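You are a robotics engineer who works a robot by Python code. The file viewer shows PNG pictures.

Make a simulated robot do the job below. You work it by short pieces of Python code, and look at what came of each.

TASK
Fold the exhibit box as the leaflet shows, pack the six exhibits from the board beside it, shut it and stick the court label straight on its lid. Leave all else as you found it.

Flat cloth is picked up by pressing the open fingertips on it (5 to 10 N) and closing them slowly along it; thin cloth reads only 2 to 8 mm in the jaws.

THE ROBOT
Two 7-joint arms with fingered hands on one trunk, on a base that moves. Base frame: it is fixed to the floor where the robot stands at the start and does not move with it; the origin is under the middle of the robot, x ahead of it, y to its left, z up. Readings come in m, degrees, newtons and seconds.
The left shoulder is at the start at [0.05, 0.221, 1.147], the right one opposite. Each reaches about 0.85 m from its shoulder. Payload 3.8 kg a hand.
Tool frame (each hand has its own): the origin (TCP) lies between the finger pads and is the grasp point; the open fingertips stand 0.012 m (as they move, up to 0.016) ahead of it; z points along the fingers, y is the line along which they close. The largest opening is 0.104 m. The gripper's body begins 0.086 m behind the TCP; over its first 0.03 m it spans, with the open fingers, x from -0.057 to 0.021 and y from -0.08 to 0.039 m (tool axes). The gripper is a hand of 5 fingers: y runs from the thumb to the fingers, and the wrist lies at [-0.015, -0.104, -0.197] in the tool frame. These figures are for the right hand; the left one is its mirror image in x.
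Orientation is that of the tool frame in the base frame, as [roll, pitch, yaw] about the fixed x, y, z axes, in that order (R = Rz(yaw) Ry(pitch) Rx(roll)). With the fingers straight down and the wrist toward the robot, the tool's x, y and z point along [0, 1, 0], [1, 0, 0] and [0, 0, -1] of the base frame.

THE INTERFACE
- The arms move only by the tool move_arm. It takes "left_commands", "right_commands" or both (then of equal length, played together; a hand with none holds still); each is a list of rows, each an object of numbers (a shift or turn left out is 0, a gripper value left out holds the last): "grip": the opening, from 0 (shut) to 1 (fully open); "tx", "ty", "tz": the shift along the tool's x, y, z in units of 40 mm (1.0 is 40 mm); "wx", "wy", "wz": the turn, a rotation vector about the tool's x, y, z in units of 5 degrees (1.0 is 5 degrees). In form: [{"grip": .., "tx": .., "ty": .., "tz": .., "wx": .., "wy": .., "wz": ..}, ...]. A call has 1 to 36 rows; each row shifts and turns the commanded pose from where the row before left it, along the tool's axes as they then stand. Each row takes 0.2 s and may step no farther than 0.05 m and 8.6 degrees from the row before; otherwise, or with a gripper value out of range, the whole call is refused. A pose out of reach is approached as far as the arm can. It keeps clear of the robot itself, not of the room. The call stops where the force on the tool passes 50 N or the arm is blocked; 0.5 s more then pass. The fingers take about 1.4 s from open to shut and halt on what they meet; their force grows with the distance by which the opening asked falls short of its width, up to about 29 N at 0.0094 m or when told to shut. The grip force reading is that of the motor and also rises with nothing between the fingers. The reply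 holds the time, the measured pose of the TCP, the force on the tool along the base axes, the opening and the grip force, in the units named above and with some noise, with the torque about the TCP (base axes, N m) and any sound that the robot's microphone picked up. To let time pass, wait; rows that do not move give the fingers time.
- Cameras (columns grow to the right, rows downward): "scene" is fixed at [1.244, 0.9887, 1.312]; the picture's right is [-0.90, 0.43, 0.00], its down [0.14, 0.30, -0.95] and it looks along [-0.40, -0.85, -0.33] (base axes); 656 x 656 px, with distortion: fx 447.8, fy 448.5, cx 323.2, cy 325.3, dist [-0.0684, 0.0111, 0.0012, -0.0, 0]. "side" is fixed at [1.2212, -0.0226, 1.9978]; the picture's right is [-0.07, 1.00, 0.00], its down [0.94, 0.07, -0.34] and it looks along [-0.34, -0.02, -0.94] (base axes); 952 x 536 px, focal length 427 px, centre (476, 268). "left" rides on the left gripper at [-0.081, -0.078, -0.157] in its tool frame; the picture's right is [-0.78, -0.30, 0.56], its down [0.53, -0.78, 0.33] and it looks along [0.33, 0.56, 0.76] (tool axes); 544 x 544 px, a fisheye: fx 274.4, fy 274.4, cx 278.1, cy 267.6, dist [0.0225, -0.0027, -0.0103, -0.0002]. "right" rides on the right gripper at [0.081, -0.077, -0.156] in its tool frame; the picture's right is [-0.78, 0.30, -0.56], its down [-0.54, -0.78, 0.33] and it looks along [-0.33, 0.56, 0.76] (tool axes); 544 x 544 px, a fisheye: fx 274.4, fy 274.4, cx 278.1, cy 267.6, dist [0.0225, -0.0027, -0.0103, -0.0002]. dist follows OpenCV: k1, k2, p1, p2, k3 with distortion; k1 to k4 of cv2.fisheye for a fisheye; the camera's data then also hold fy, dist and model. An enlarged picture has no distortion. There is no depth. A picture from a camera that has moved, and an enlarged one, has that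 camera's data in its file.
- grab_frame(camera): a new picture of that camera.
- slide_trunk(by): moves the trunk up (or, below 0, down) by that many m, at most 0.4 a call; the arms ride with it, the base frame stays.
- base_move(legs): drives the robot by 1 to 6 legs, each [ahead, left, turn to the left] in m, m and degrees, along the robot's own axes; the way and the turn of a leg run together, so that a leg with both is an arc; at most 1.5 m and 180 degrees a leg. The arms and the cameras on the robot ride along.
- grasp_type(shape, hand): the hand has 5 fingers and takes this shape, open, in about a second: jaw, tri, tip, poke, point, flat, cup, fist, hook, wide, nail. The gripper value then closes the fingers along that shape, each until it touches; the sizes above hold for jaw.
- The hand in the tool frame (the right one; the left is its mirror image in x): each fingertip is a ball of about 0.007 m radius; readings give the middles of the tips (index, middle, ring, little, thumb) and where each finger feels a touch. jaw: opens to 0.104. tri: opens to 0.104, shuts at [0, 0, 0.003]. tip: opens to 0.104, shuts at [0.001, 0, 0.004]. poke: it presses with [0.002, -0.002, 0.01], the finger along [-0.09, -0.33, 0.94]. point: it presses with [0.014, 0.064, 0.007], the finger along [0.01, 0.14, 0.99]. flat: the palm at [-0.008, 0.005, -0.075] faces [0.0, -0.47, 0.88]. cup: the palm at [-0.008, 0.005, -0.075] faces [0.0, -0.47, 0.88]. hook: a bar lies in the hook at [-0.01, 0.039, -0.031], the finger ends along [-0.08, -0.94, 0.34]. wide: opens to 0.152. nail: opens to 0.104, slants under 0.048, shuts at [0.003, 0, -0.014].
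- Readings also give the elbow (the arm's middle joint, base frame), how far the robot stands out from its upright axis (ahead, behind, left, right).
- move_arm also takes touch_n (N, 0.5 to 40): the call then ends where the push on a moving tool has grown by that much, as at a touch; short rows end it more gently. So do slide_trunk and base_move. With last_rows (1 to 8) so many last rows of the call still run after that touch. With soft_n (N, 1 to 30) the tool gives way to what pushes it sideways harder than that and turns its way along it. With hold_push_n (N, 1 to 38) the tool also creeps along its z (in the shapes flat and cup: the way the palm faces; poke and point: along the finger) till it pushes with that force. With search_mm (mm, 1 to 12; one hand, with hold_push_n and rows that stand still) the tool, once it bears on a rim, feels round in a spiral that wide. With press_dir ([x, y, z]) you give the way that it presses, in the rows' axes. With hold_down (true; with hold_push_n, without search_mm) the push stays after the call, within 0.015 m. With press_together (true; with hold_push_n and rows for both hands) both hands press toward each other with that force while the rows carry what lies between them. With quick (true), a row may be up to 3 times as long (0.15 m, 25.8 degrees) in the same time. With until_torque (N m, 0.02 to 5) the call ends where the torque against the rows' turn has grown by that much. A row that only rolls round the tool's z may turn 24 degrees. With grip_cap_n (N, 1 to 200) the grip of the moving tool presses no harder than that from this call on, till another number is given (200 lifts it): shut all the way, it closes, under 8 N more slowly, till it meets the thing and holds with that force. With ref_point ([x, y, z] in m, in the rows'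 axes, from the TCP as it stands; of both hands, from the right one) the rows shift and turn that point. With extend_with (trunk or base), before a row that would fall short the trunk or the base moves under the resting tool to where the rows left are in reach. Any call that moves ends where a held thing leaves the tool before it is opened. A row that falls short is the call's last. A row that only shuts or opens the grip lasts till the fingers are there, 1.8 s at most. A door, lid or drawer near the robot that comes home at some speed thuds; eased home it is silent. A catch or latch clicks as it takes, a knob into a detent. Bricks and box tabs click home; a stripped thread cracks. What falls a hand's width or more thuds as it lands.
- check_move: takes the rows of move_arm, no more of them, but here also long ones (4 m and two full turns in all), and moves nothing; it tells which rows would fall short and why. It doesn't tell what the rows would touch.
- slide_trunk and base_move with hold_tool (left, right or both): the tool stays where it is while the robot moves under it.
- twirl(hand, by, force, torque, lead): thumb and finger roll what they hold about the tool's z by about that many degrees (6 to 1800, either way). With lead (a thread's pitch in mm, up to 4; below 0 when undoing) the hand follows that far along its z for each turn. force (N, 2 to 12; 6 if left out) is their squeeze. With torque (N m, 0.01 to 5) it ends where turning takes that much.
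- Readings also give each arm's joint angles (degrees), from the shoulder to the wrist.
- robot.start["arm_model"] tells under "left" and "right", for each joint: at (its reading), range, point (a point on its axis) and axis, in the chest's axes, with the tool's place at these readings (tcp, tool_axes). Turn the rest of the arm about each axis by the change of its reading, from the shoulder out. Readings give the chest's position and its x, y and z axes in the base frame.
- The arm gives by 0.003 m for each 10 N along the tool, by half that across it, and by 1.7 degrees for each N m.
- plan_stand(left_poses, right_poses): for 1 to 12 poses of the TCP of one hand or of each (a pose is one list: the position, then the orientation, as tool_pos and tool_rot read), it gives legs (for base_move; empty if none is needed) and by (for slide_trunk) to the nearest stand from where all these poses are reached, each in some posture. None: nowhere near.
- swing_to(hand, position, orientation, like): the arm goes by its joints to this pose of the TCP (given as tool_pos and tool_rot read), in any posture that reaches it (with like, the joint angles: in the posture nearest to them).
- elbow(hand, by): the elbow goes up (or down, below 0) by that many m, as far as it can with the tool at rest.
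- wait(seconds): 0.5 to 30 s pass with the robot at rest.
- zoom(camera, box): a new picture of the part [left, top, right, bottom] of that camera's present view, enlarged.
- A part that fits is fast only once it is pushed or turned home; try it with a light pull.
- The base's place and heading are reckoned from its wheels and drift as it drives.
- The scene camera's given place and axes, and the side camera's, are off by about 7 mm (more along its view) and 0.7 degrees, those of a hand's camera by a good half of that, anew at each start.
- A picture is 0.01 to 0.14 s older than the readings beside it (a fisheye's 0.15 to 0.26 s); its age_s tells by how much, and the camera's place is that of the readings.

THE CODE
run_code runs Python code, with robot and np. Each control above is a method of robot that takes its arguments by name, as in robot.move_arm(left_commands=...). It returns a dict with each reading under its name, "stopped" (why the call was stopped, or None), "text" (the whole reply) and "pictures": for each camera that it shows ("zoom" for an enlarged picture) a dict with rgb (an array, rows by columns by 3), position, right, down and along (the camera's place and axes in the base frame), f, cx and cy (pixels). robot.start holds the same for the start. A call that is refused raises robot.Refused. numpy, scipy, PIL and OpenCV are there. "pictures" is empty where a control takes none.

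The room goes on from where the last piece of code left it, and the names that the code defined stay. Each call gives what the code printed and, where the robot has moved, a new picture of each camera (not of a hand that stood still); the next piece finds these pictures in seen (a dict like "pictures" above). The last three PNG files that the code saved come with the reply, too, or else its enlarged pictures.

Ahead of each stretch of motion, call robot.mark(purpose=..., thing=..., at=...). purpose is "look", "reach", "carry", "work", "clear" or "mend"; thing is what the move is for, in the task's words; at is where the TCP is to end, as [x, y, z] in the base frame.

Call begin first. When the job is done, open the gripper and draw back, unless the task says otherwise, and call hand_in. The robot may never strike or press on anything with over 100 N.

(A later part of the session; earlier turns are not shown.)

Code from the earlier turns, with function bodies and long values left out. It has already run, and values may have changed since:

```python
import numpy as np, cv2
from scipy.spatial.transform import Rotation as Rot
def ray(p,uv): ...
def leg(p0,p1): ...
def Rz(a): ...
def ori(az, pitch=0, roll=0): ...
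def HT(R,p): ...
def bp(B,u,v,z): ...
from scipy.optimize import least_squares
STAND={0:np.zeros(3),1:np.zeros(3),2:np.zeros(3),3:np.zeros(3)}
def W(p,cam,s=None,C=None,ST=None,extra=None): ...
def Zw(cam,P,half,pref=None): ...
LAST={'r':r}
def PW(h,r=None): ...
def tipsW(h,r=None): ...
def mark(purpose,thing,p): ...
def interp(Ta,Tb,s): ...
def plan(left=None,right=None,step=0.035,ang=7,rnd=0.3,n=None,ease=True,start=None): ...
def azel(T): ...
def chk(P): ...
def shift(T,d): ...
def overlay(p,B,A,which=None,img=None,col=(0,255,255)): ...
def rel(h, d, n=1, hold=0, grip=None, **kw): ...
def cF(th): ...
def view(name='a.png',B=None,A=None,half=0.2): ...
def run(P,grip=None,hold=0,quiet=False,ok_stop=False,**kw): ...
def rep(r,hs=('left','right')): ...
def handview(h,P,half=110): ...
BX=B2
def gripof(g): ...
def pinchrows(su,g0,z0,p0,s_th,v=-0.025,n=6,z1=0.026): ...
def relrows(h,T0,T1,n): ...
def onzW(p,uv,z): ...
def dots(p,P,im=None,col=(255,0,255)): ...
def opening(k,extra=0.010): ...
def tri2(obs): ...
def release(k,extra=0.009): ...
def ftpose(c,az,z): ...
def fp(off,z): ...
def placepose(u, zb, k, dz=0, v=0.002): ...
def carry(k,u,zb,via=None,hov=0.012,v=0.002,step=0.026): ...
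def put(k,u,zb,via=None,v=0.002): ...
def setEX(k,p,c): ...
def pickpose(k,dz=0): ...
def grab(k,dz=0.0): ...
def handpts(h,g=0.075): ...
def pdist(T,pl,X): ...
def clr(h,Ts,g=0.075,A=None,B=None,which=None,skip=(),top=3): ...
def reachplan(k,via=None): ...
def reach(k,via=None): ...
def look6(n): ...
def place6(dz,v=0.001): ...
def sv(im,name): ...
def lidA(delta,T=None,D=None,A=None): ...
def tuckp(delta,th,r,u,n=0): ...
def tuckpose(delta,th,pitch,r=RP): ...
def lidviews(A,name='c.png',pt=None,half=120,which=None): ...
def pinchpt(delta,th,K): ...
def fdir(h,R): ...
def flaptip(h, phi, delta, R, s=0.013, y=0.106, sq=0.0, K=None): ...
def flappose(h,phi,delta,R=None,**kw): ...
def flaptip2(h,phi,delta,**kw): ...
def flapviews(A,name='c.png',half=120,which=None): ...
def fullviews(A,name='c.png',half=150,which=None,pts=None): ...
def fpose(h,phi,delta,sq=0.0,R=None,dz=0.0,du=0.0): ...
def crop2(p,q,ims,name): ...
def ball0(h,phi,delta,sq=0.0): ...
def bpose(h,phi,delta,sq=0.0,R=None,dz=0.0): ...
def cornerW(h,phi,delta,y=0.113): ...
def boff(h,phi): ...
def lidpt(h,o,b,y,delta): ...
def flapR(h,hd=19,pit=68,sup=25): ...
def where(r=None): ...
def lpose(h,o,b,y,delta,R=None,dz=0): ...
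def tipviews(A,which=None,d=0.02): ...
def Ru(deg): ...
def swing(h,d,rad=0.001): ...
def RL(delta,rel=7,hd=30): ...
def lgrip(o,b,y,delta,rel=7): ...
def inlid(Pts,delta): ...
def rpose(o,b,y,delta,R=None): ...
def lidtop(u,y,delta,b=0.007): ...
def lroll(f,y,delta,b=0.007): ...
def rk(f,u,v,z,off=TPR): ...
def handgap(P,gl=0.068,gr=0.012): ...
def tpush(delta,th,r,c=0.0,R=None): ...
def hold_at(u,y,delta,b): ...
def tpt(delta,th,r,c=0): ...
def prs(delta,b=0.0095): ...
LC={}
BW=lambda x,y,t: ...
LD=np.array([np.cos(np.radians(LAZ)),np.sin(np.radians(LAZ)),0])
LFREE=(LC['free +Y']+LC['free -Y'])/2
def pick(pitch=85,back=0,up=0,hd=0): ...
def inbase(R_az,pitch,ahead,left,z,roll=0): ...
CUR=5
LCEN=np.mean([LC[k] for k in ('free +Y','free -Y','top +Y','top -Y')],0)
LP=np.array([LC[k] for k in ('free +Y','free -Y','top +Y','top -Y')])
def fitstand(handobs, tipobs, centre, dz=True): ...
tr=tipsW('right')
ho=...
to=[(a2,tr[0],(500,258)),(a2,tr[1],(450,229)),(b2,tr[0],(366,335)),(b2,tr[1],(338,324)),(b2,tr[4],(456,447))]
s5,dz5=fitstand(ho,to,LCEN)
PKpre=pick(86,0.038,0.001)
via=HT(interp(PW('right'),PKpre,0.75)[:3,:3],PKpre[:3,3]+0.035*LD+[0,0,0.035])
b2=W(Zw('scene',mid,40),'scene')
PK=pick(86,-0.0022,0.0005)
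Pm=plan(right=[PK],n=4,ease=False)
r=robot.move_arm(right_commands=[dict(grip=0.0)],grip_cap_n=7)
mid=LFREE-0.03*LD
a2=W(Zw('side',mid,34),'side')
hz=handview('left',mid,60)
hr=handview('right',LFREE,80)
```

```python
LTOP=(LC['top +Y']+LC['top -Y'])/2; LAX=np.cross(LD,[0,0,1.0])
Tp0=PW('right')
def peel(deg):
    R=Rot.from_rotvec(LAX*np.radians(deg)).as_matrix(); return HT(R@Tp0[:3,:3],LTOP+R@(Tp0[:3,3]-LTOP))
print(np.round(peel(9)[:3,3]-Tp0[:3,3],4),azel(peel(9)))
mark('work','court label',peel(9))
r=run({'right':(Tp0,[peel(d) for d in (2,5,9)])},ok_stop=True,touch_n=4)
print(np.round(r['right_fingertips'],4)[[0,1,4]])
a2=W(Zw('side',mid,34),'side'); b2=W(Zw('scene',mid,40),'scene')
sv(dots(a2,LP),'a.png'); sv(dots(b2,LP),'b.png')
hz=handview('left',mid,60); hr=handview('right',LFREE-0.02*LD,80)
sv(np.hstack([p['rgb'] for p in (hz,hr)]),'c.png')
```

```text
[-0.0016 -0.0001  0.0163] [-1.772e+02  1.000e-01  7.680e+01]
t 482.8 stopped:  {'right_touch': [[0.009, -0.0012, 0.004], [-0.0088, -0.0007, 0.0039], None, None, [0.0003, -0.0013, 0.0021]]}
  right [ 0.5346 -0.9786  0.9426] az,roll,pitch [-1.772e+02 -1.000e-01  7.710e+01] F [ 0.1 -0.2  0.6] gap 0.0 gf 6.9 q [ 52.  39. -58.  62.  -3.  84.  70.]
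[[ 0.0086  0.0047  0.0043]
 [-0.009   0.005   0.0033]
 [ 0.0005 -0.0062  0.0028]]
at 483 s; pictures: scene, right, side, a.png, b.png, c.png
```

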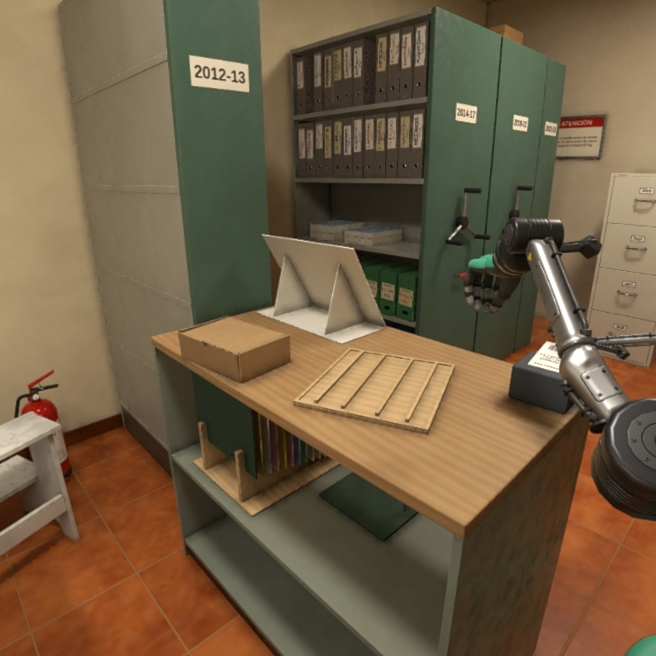

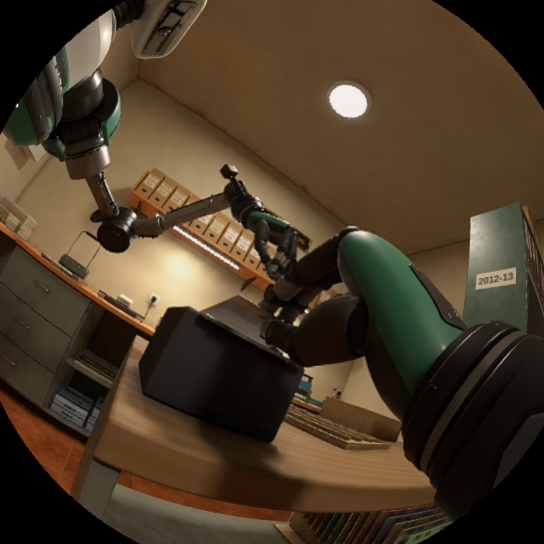

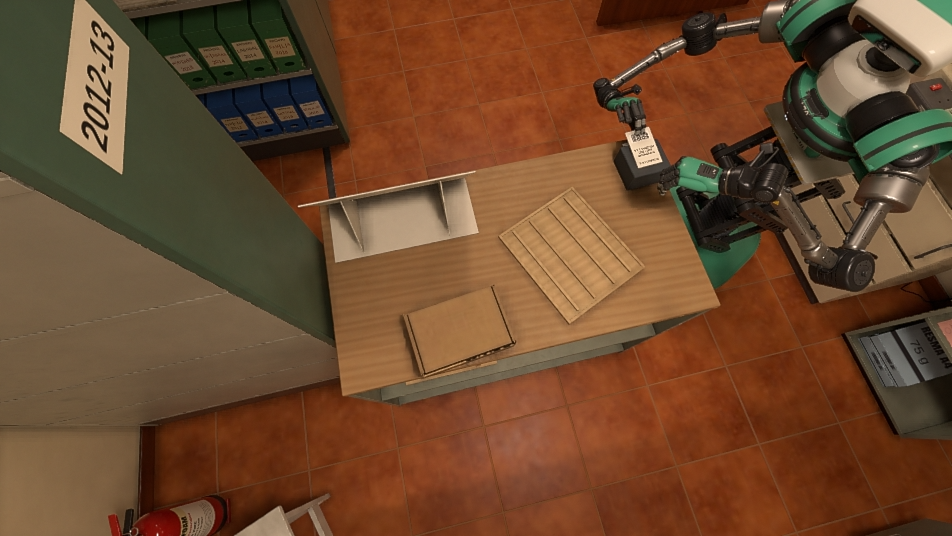

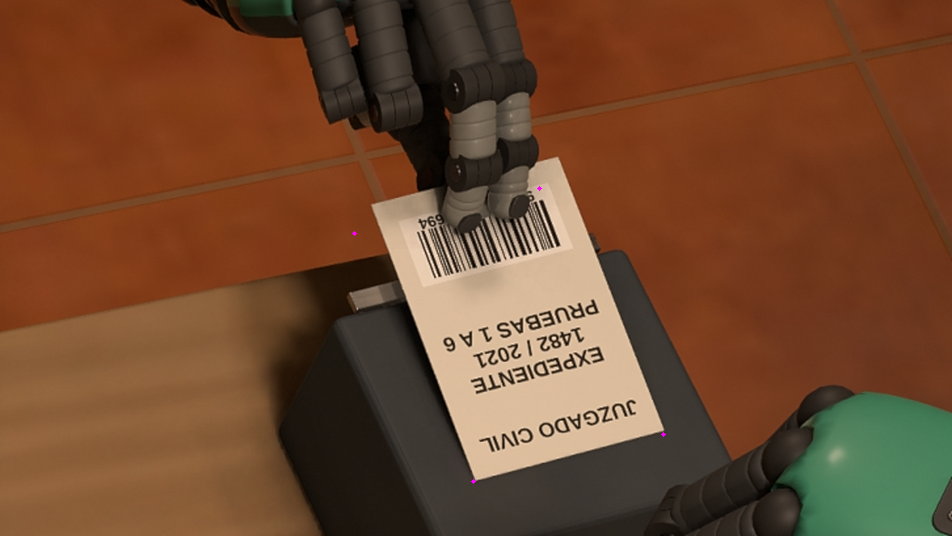

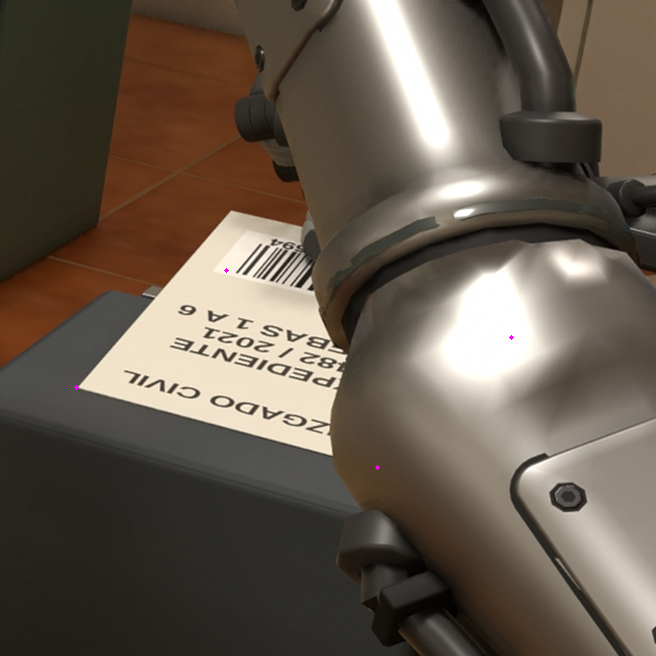

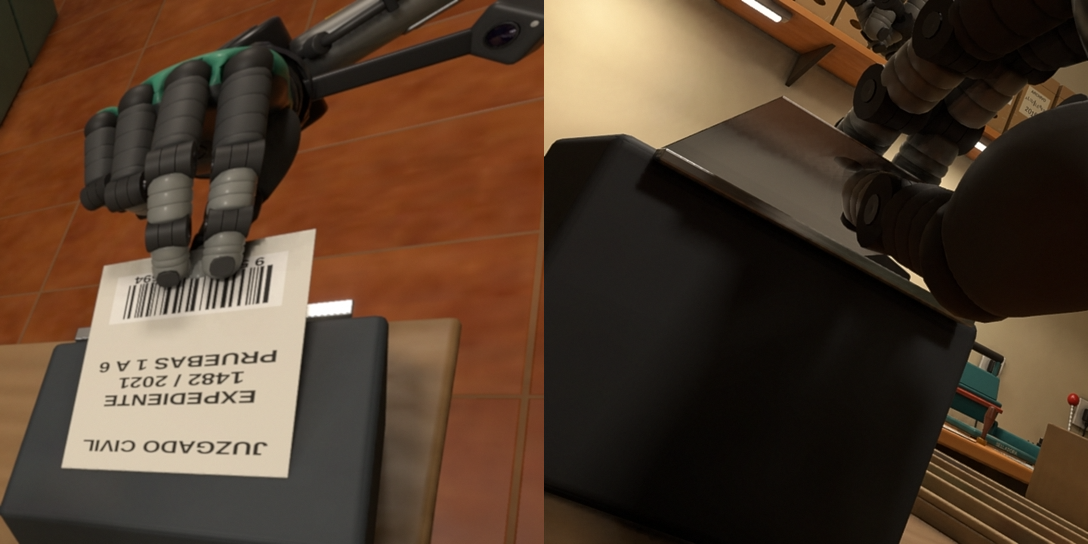

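```python
mark('carry','court label',shift(PW('right'),[0,0,0.035]))
r=rel('right',np.array([0,0,0.034])+0.004*LD,n=3,touch_n=4)
print(np.round(r['right_fingertips'],4)[[0,1,4]])
mid2=mid+[0,0,0.04]
a2=W(Zw('side',mid2,34),'side'); b2=W(Zw('scene',mid2,40),'scene')
sv(dots(a2,LP),'a.png'); sv(dots(b2,LP),'b.png')
hz=handview('left',mid2,60); hr=handview('right',mid2,80)
sv(np.hstack([p['rgb'] for p in (hz,hr)]),'c.png')
```

```text
t 484.7 stopped:  {'right_touch': [[0.0086, -0.0011, 0.0026], [-0.0092, 0.0, 0.0017], None, None, [-0.0001, -0.0009, 0.0031]]}
  right [ 0.5379 -0.9782  0.9779] az,roll,pitch [-177.1    0.    77.3] F [ 0.9 -0.3 -0.4] gap 0.0 gf 7.3 q [ 53.  42. -57.  68.  -2.  80.  73.]
[[ 0.0086  0.0047  0.0043]
 [-0.009   0.005   0.0033]
 [ 0.0005 -0.0062  0.0028]]
at 485 s; pictures: scene, right, side, a.png, b.png, c.png
```

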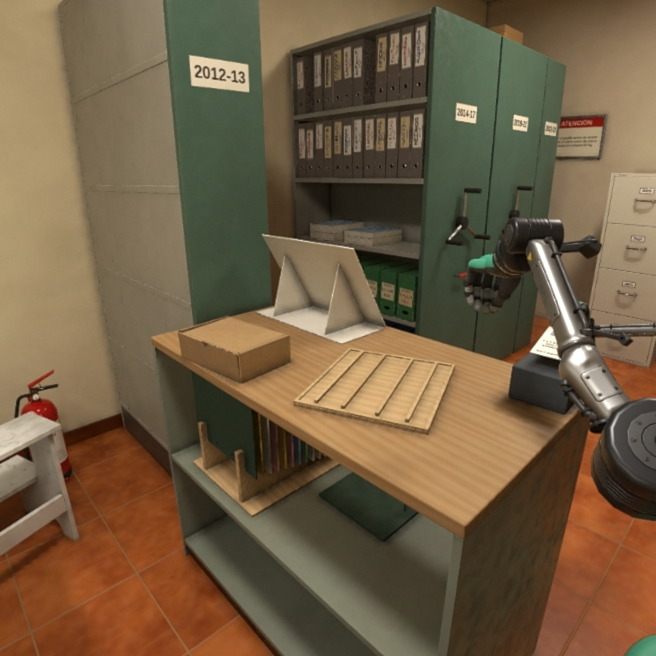

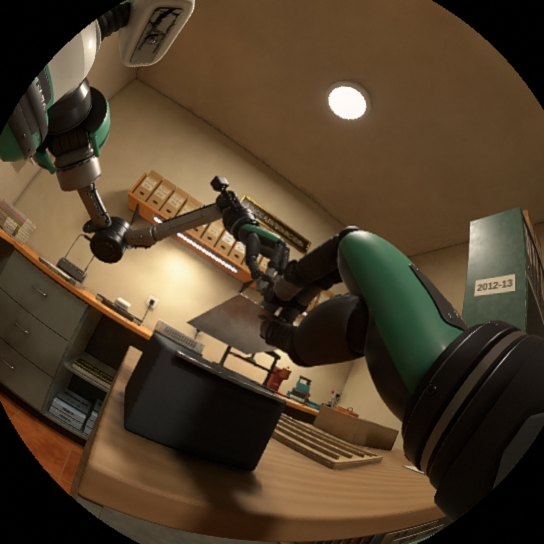

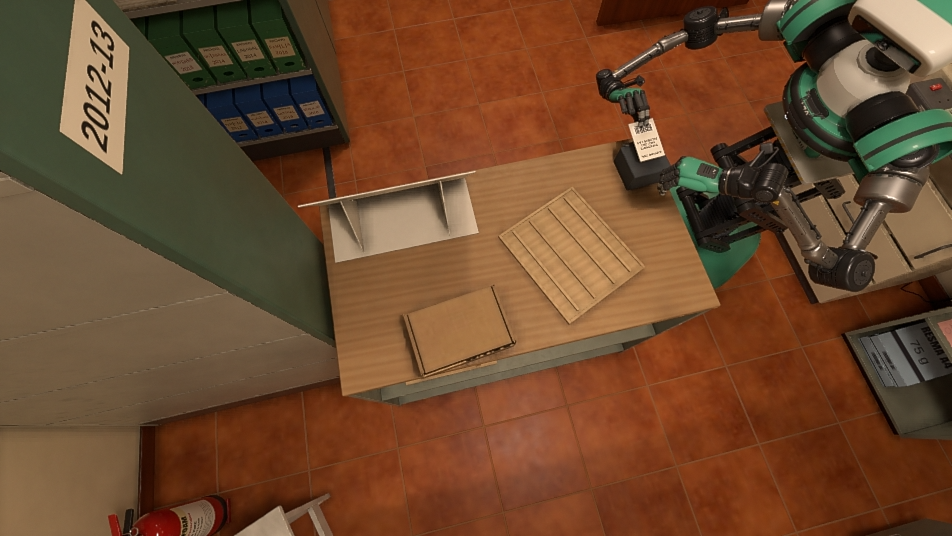

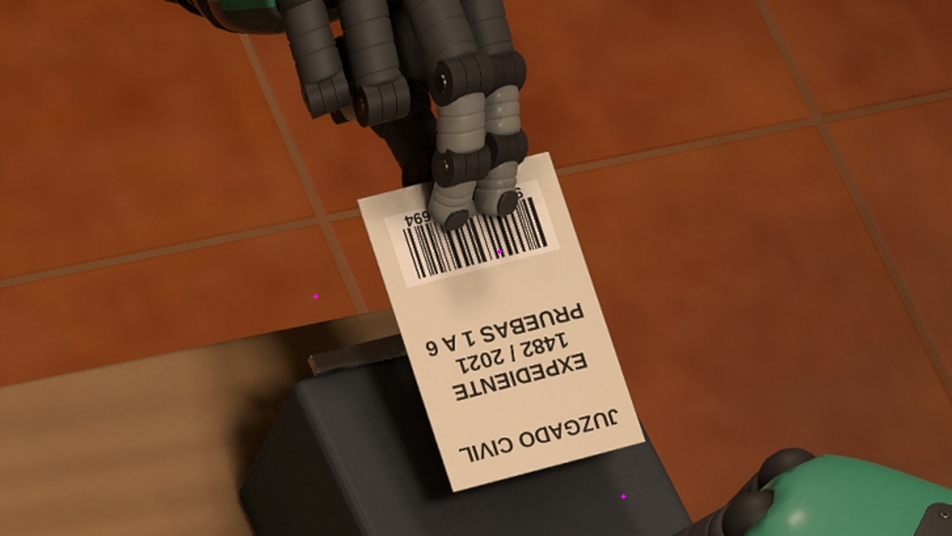

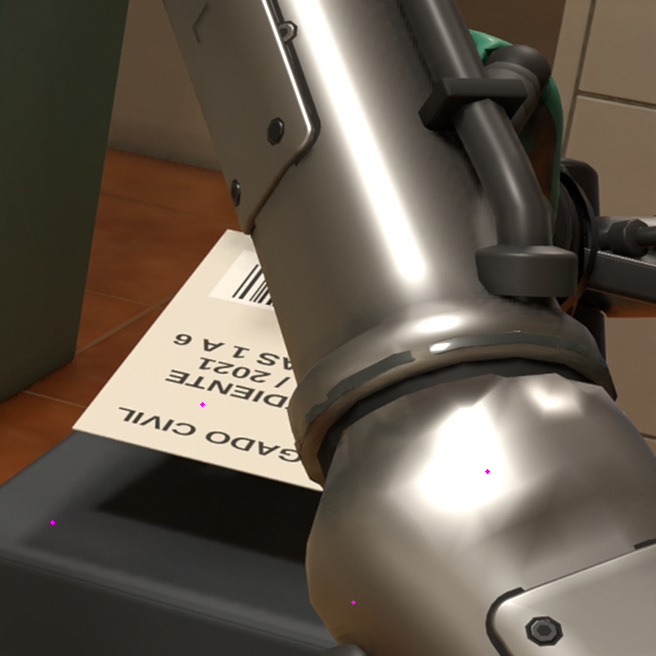

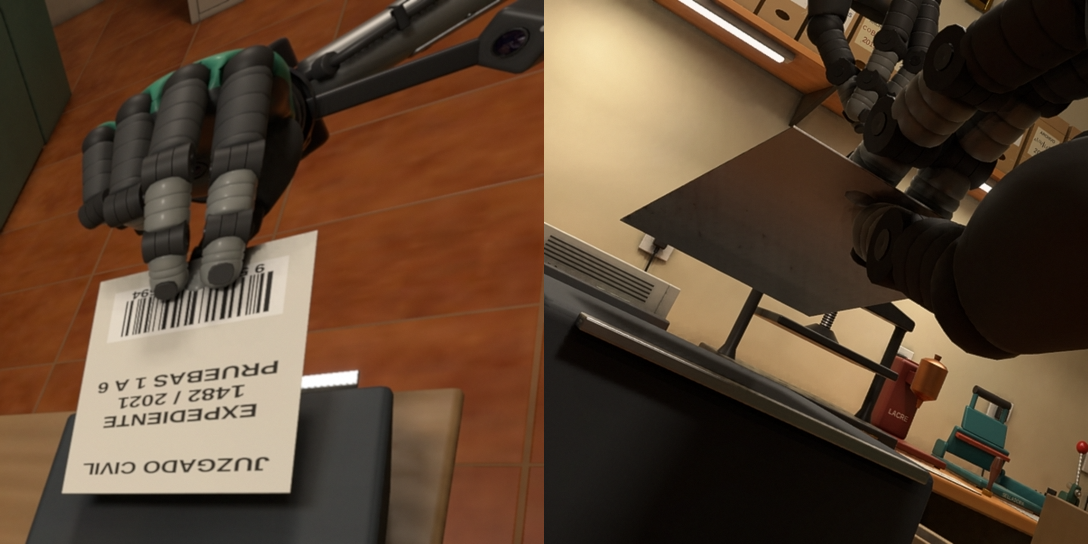

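```python
LW,LL=0.0758,0.1143
# label frame: origin centre, x to the reader's right, y toward the heading, z out of the print
LQ={'BL':[-LW/2,-LL/2,0],'BR':[LW/2,-LL/2,0],'TL':[-LW/2,LL/2,0],'TR':[LW/2,LL/2,0]}
def fitlabel(obs,T0):
    def Tof(x): return T0@HT(Rot.from_rotvec(x[3:]).as_matrix(),x[:3])
    def f(x):
        T=Tof(x); out=[]
        for p,k,uv in obs:
            d=ray(p,uv); d=d/np.linalg.norm(d); out.append(np.cross(d,(T@np.r_[LQ[k],1])[:3]-p['position']))
        return np.concatenate(out)*1000
    s=least_squares(f,np.zeros(6)); print('res',np.round(np.linalg.norm(s.fun.reshape(-1,3),axis=1),1)); return Tof(s.x)
T_TL0=HT(np.array([[-1,0,0],[0,0,1],[0,1,0]]).T*1.0,[0,0,0.048])
TLw=fitlabel([(a2,'BR',(358,200)),(a2,'BL',(549,152)),(a2,'TR',(453,492)),(a2,'TL',(645,442)),(b2,'BR',(228,229)),(b2,'TR',(73,428))],PW('right')@T_TL0)
def showlab(T):
    D=np.linalg.inv(PW('right'))@T; print('in tool',np.round(D[:3,3],4),'rot',np.round(np.degrees(Rot.from_matrix(T_TL0[:3,:3].T@D[:3,:3]).as_rotvec()),2)); return D
showlab(TLw)
TLr=fitlabel([(hr,'BL',(793-544,126)),(hr,'TL',(620-544,220)),(hr,'TR',(812-544,316)),(a2,'BR',(358,200)),(a2,'BL',(549,152)),(a2,'TR',(453,492)),(a2,'TL',(645,442))],TLw); T_TL=showlab(TLr)
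HR_REF=hr
TC=inbase(14,77,0.51,-0.15,1.06)
Pm=plan(right=[shift(interp(PW('right'),TC,0.3),[0,0,0.02]),TC]); chk(Pm); print(handgap({'left':(None,[PW('left')]*30),'right':Pm['right']},gl=0.015))
print(np.round([(T@T_TL@[0,LL/2,0,1])[:3] for T in Pm['right'][1]][::2],3))
```

```text
res [0.1 0.1 0.1 0.1 0.1 0.2]
in tool [-0.0016 -0.0026  0.0453] rot [-1.78  0.47  0.26]
res [1.7 0.  0.1 0.4 1.2 0.4 0.5]
in tool [-0.0027 -0.0016  0.0457] rot [-1.69 -0.61  0.63]
right: every row is in reach
right fingertips at the last pose, as now bent (base frame): [[0.34, 0.407, 1.064], [0.323, 0.4, 1.064], [0.278, 0.455, 1.07], [0.265, 0.454, 1.072], [0.33, 0.406, 1.052]]
(0.231, 'itip', 'mtip')
[[ 0.441 -0.975  0.959]
 [ 0.451 -0.953  0.981]
 [ 0.466 -0.932  0.996]
 [ 0.485 -0.914  1.007]
 [ 0.507 -0.899  1.016]
 [ 0.533 -0.887  1.025]
 [ 0.557 -0.88   1.032]]
at 485 s; pictures: scene, side
```

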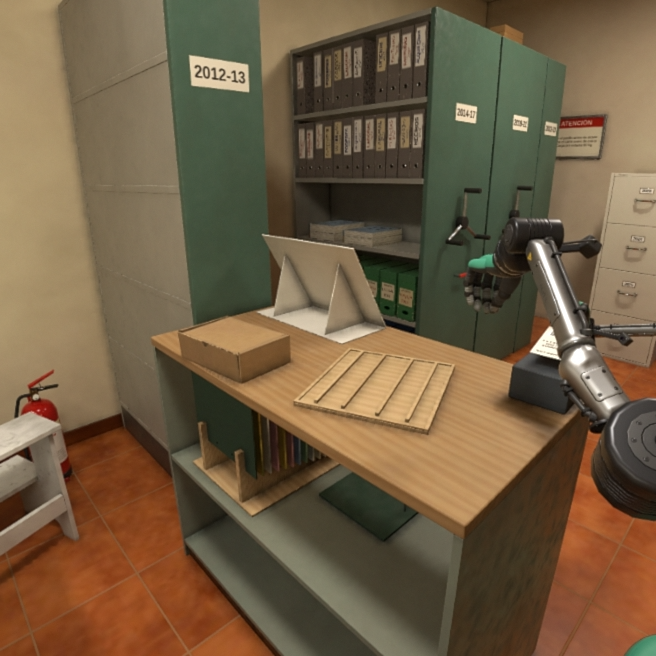

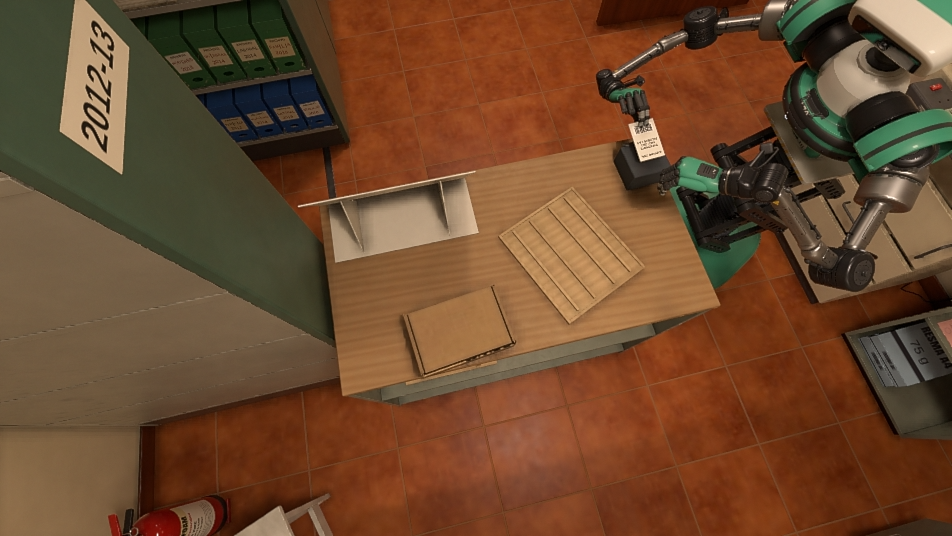

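```python
LIDa,LIDb=view(half=0.165)
mark('carry','court label',TC)
r=run(Pm,grip={'right':0.0},grip_cap_n=5)
hr=handview('right',(PW('right')@T_TL)[:3,3],80)
LQ3=np.array([LQ[k]+[1] for k in LQ]).T
sv(dots(hr,(PW('right')@T_TL@LQ3)[:3].T),'c.png')
sv(LIDa['rgb'],'a.png'); sv(LIDb['rgb'],'b.png'); print(r['stands out'])
```

```text
t 487.9 stopped:  {'right_touch': [[0.0078, 0.0002, 0.004], [-0.0092, -0.0011, 0.0026], None, None, [0.0004, -0.0013, 0.0027]]}
  right [ 0.5834 -0.9762  1.0608] az,roll,pitch [103.3  -0.4  76.6] F [-0.2 -0.4  0.5] gap 0.0 gf 5.2 q [ -5.  12.  -5. 135.  16.  -6.  -5.]
[0.609, 0.36, 0.51, 0.335]
at 488 s; pictures: scene, right, side, c.png, a.png, b.png
```

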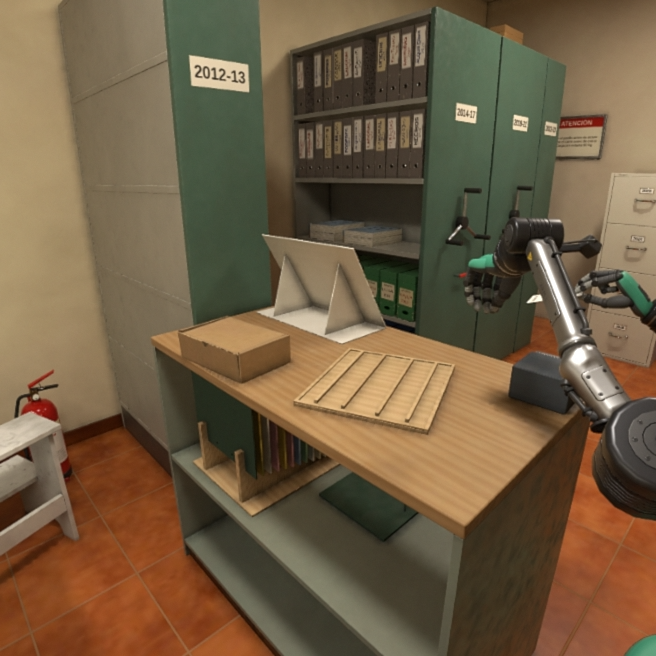

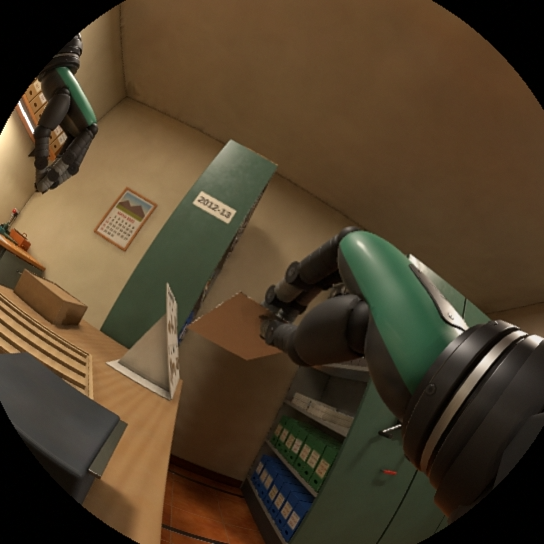

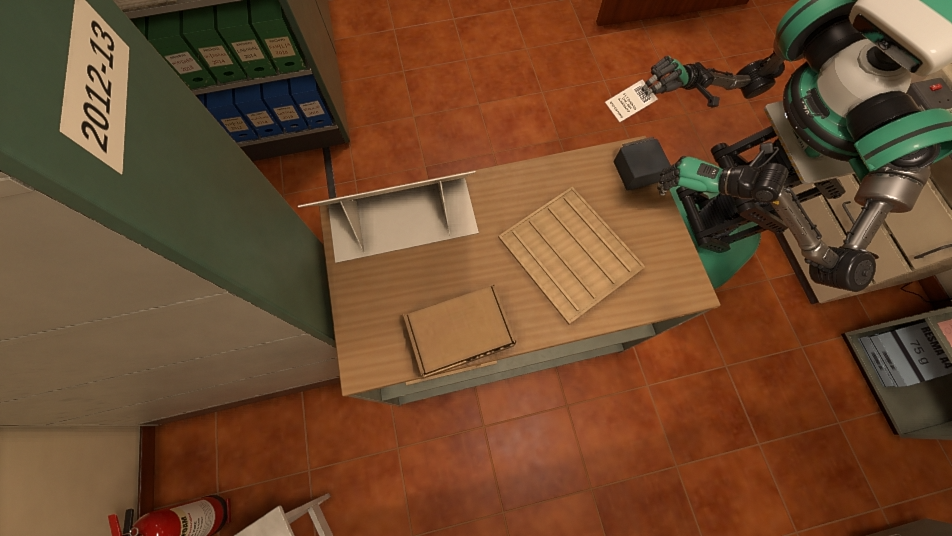

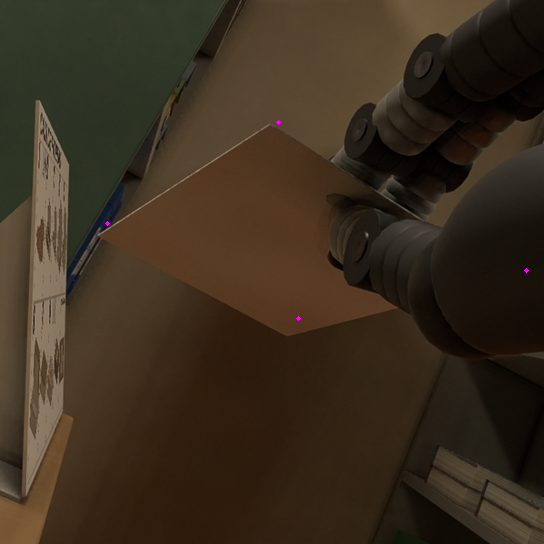

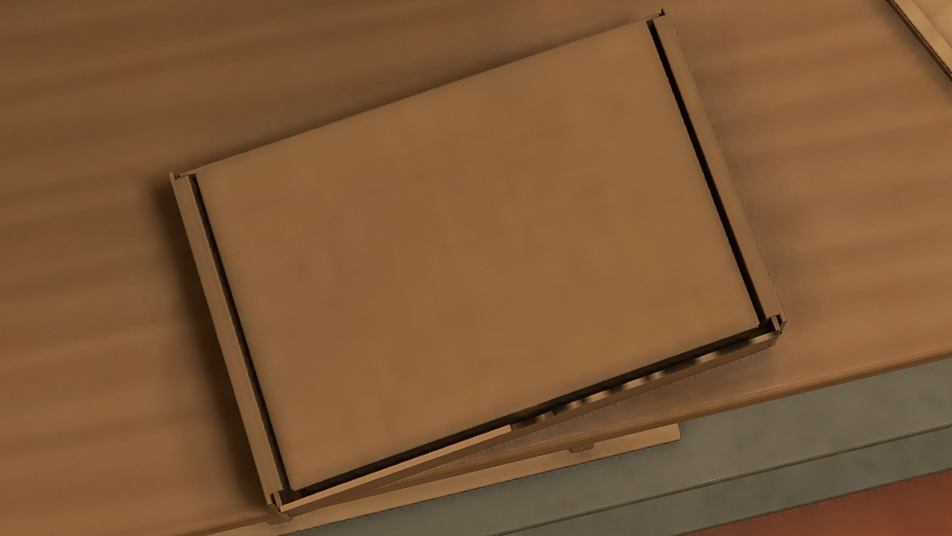

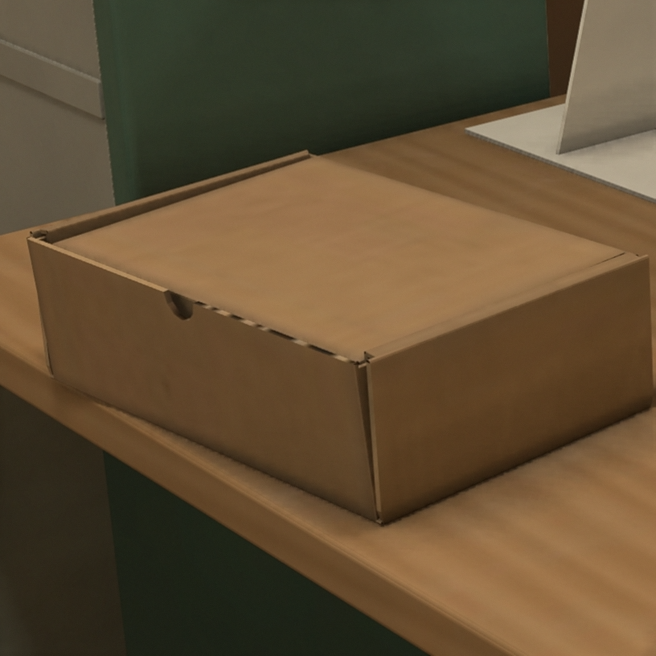

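```python
a2=W(Zw('side',(PW('right')@T_TL)[:3,3],30),'side'); sv(dots(a2,(PW('right')@T_TL@LQ3)[:3].T),'a.png')
Ta=fitlabel([(hr,'BL',(271,124)),(hr,'TL',(98,234)),(hr,'TR',(288,336))],PW('right')@T_TL); showlab(Ta)
Tref=T_TL.copy()
# same three picks for the earlier picture
Told=HT(ori(-177.1,77.3),[0.5379,-0.9782,0.9779])
Tb=fitlabel([(HR_REF,'BL',(793-544,126)),(HR_REF,'TL',(620-544,220)),(HR_REF,'TR',(812-544,316))],Told@T_TL)
D=np.linalg.inv(Told)@Tb; print('before',np.round(D[:3,3],4),np.round(np.degrees(Rot.from_matrix(T_TL0[:3,:3].T@D[:3,:3]).as_rotvec()),2))
print(np.round(LAST['r']['right_fingertips'],4)[[0,1,4]])
```

```text
res [0. 0. 0.]
in tool [-0.0021 -0.005   0.0477] rot [-3.46  1.44  0.57]
res [0. 0. 0.]
before [-0.0032 -0.0023  0.0448] [-1.22 -0.76  1.36]
[[ 0.0076  0.0055  0.0033]
 [-0.0092  0.005   0.0049]
 [ 0.0005 -0.0062  0.0028]]
at 488 s; pictures: a.png
```

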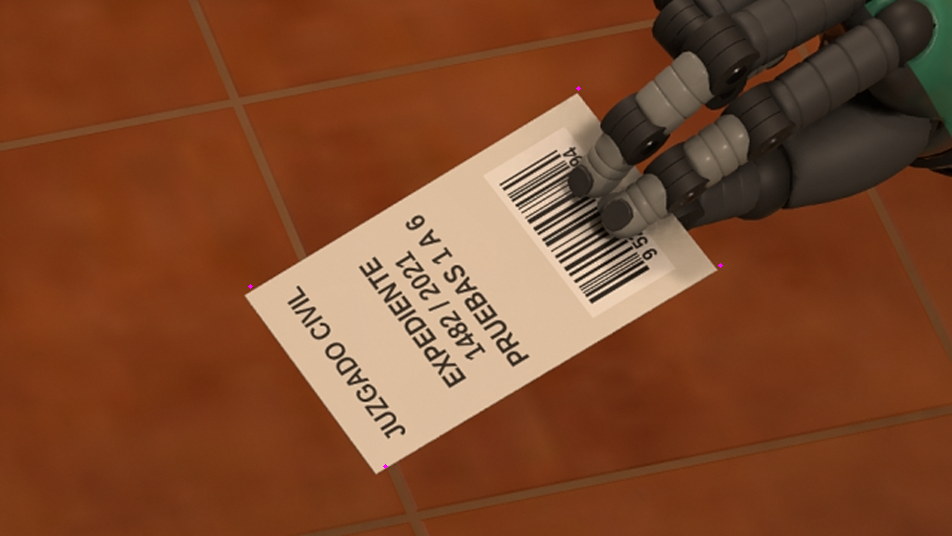

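```python
p0=where(); way=[p0,[0.0,-1.49,89.0],[-0.48,-1.05,5.0],[-0.50,-0.42,5.0]]
mark('carry','court label',bp(BX,0.02,-0.09,0.2))
HR2=hr; T_HR2=PW('right')
r=robot.base_move(legs=[leg(way[0],way[1])]); LAST['r']=r; rep(r,['right']); print(np.round(where(),3))
hr=handview('right',(PW('right')@T_TL)[:3,3],80)
sv(np.hstack([dots(HR2,(T_HR2@T_TL@LQ3)[:3].T),dots(hr,(PW('right')@T_TL@LQ3)[:3].T)]),'c.png')
```

```text
t 491.0 stopped:  {'right_touch': [[0.009, -0.0001, 0.0047], [-0.0087, -0.0004, 0.0027], None, None, [-0.0006, -0.0016, 0.0031]]}
  right [ 0.1506 -0.9821  1.0607] az,roll,pitch [102.2  -0.4  76.6] F [0.2 0.6 0.4] gap 0.0 gf 5.2 q [ -5.  12.  -5. 135.  16.  -6.  -5.]
[-1.2000e-02 -1.4910e+00  8.8132e+01]
at 491 s; pictures: scene, right, left, side, c.png
```

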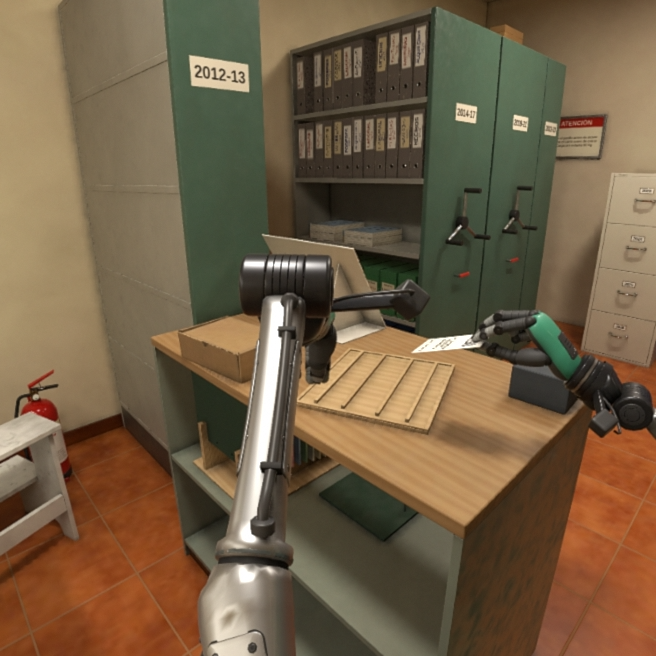

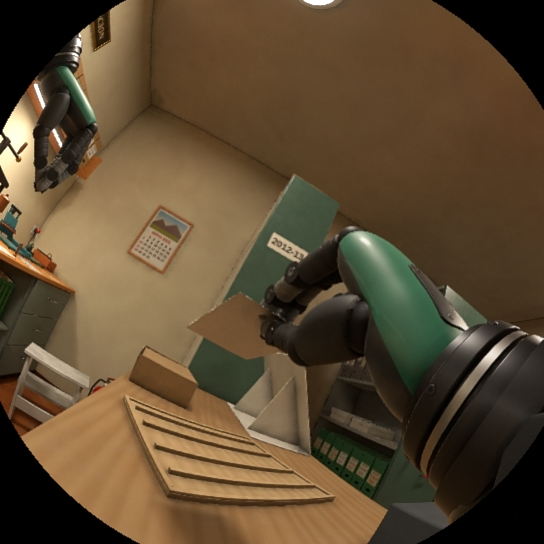

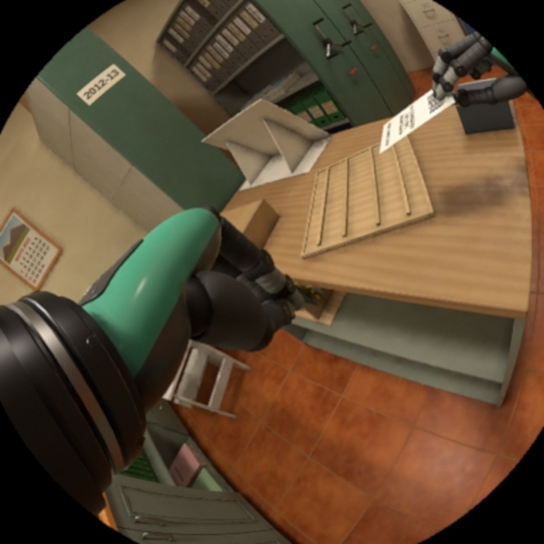

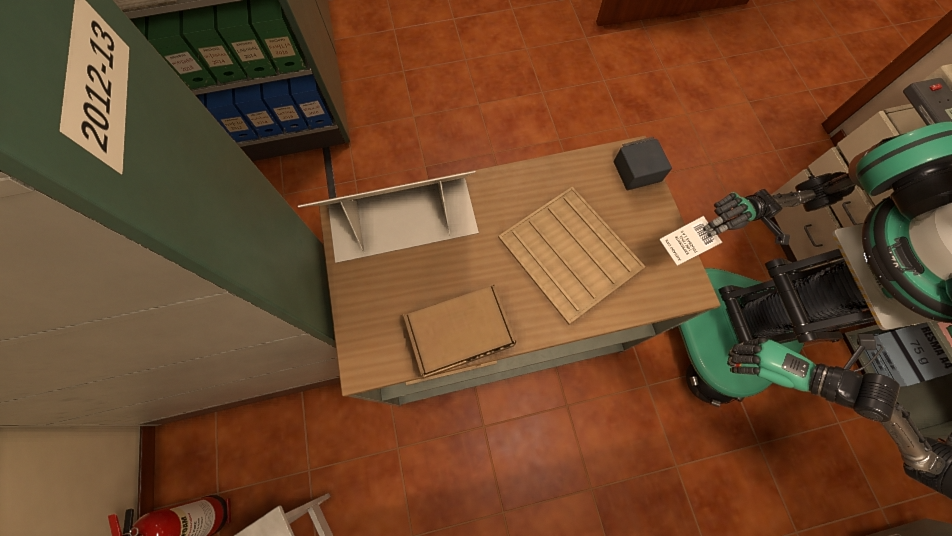

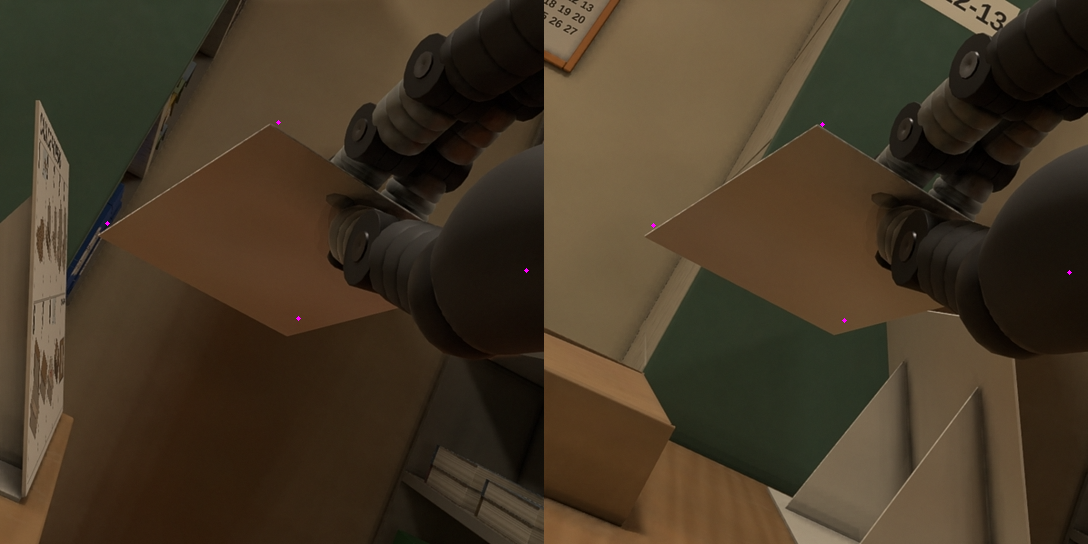

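```python
way=[where(),[-0.48,-1.05,6.0],[-0.50,-0.43,6.0]]
r=robot.base_move(legs=[leg(way[0],way[1]),leg(way[1],way[2])]); LAST['r']=r; rep(r); print(np.round(where(),3))
STAND[6]=STAND[5].copy(); CUR=6
cen=(PW('right')@T_TL)[:3,3]
a2=W(Zw('side',cen,40),'side'); b2=W(Zw('scene',cen,45),'scene')
sv(dots(a2,np.vstack([(PW('right')@T_TL@LQ3)[:3].T,tipsW('right')[[0,1]]])),'a.png'); sv(dots(b2,np.vstack([(PW('right')@T_TL@LQ3)[:3].T,tipsW('right')[[0,1,4]]])),'b.png')
A1=lidA(90,D=90,T=90)
hz=handview('left',bp(BX,0,0,0.074),130); hr=handview('right',bp(BX,0,0,0.1),140)
sv(np.hstack([overlay(p,BX,A1,which=['L','F']) for p in (hz,hr)]),'c.png')
```

```text
t 499.1 stopped:  {'right_touch': [[0.0081, -0.0001, 0.003], [-0.0094, -0.001, 0.0033], None, None, [0.0004, -0.0006, 0.0035]], 'cut short': 'leg 1'}
  left [ 0.0449 -0.2217  1.0696] az,roll,pitch [-36.2   0.   17.9] F [ 0.3  0.  -0.3] gap 0.0 gf 28.8 q [ 62.  49. -32. 108.  73. -68.   1.]
  right [ 0.0241 -0.5139  1.062 ] az,roll,pitch [19.7 -0.4 76.6] F [-0.7  0.2 -0.9] gap 0.0 gf 5.1 q [ -5.  12.  -5. 135.  16.  -6.  -5.]
[-0.5   -0.415  5.232]
at 499 s; pictures: scene, right, left, side, a.png, b.png, c.png
```

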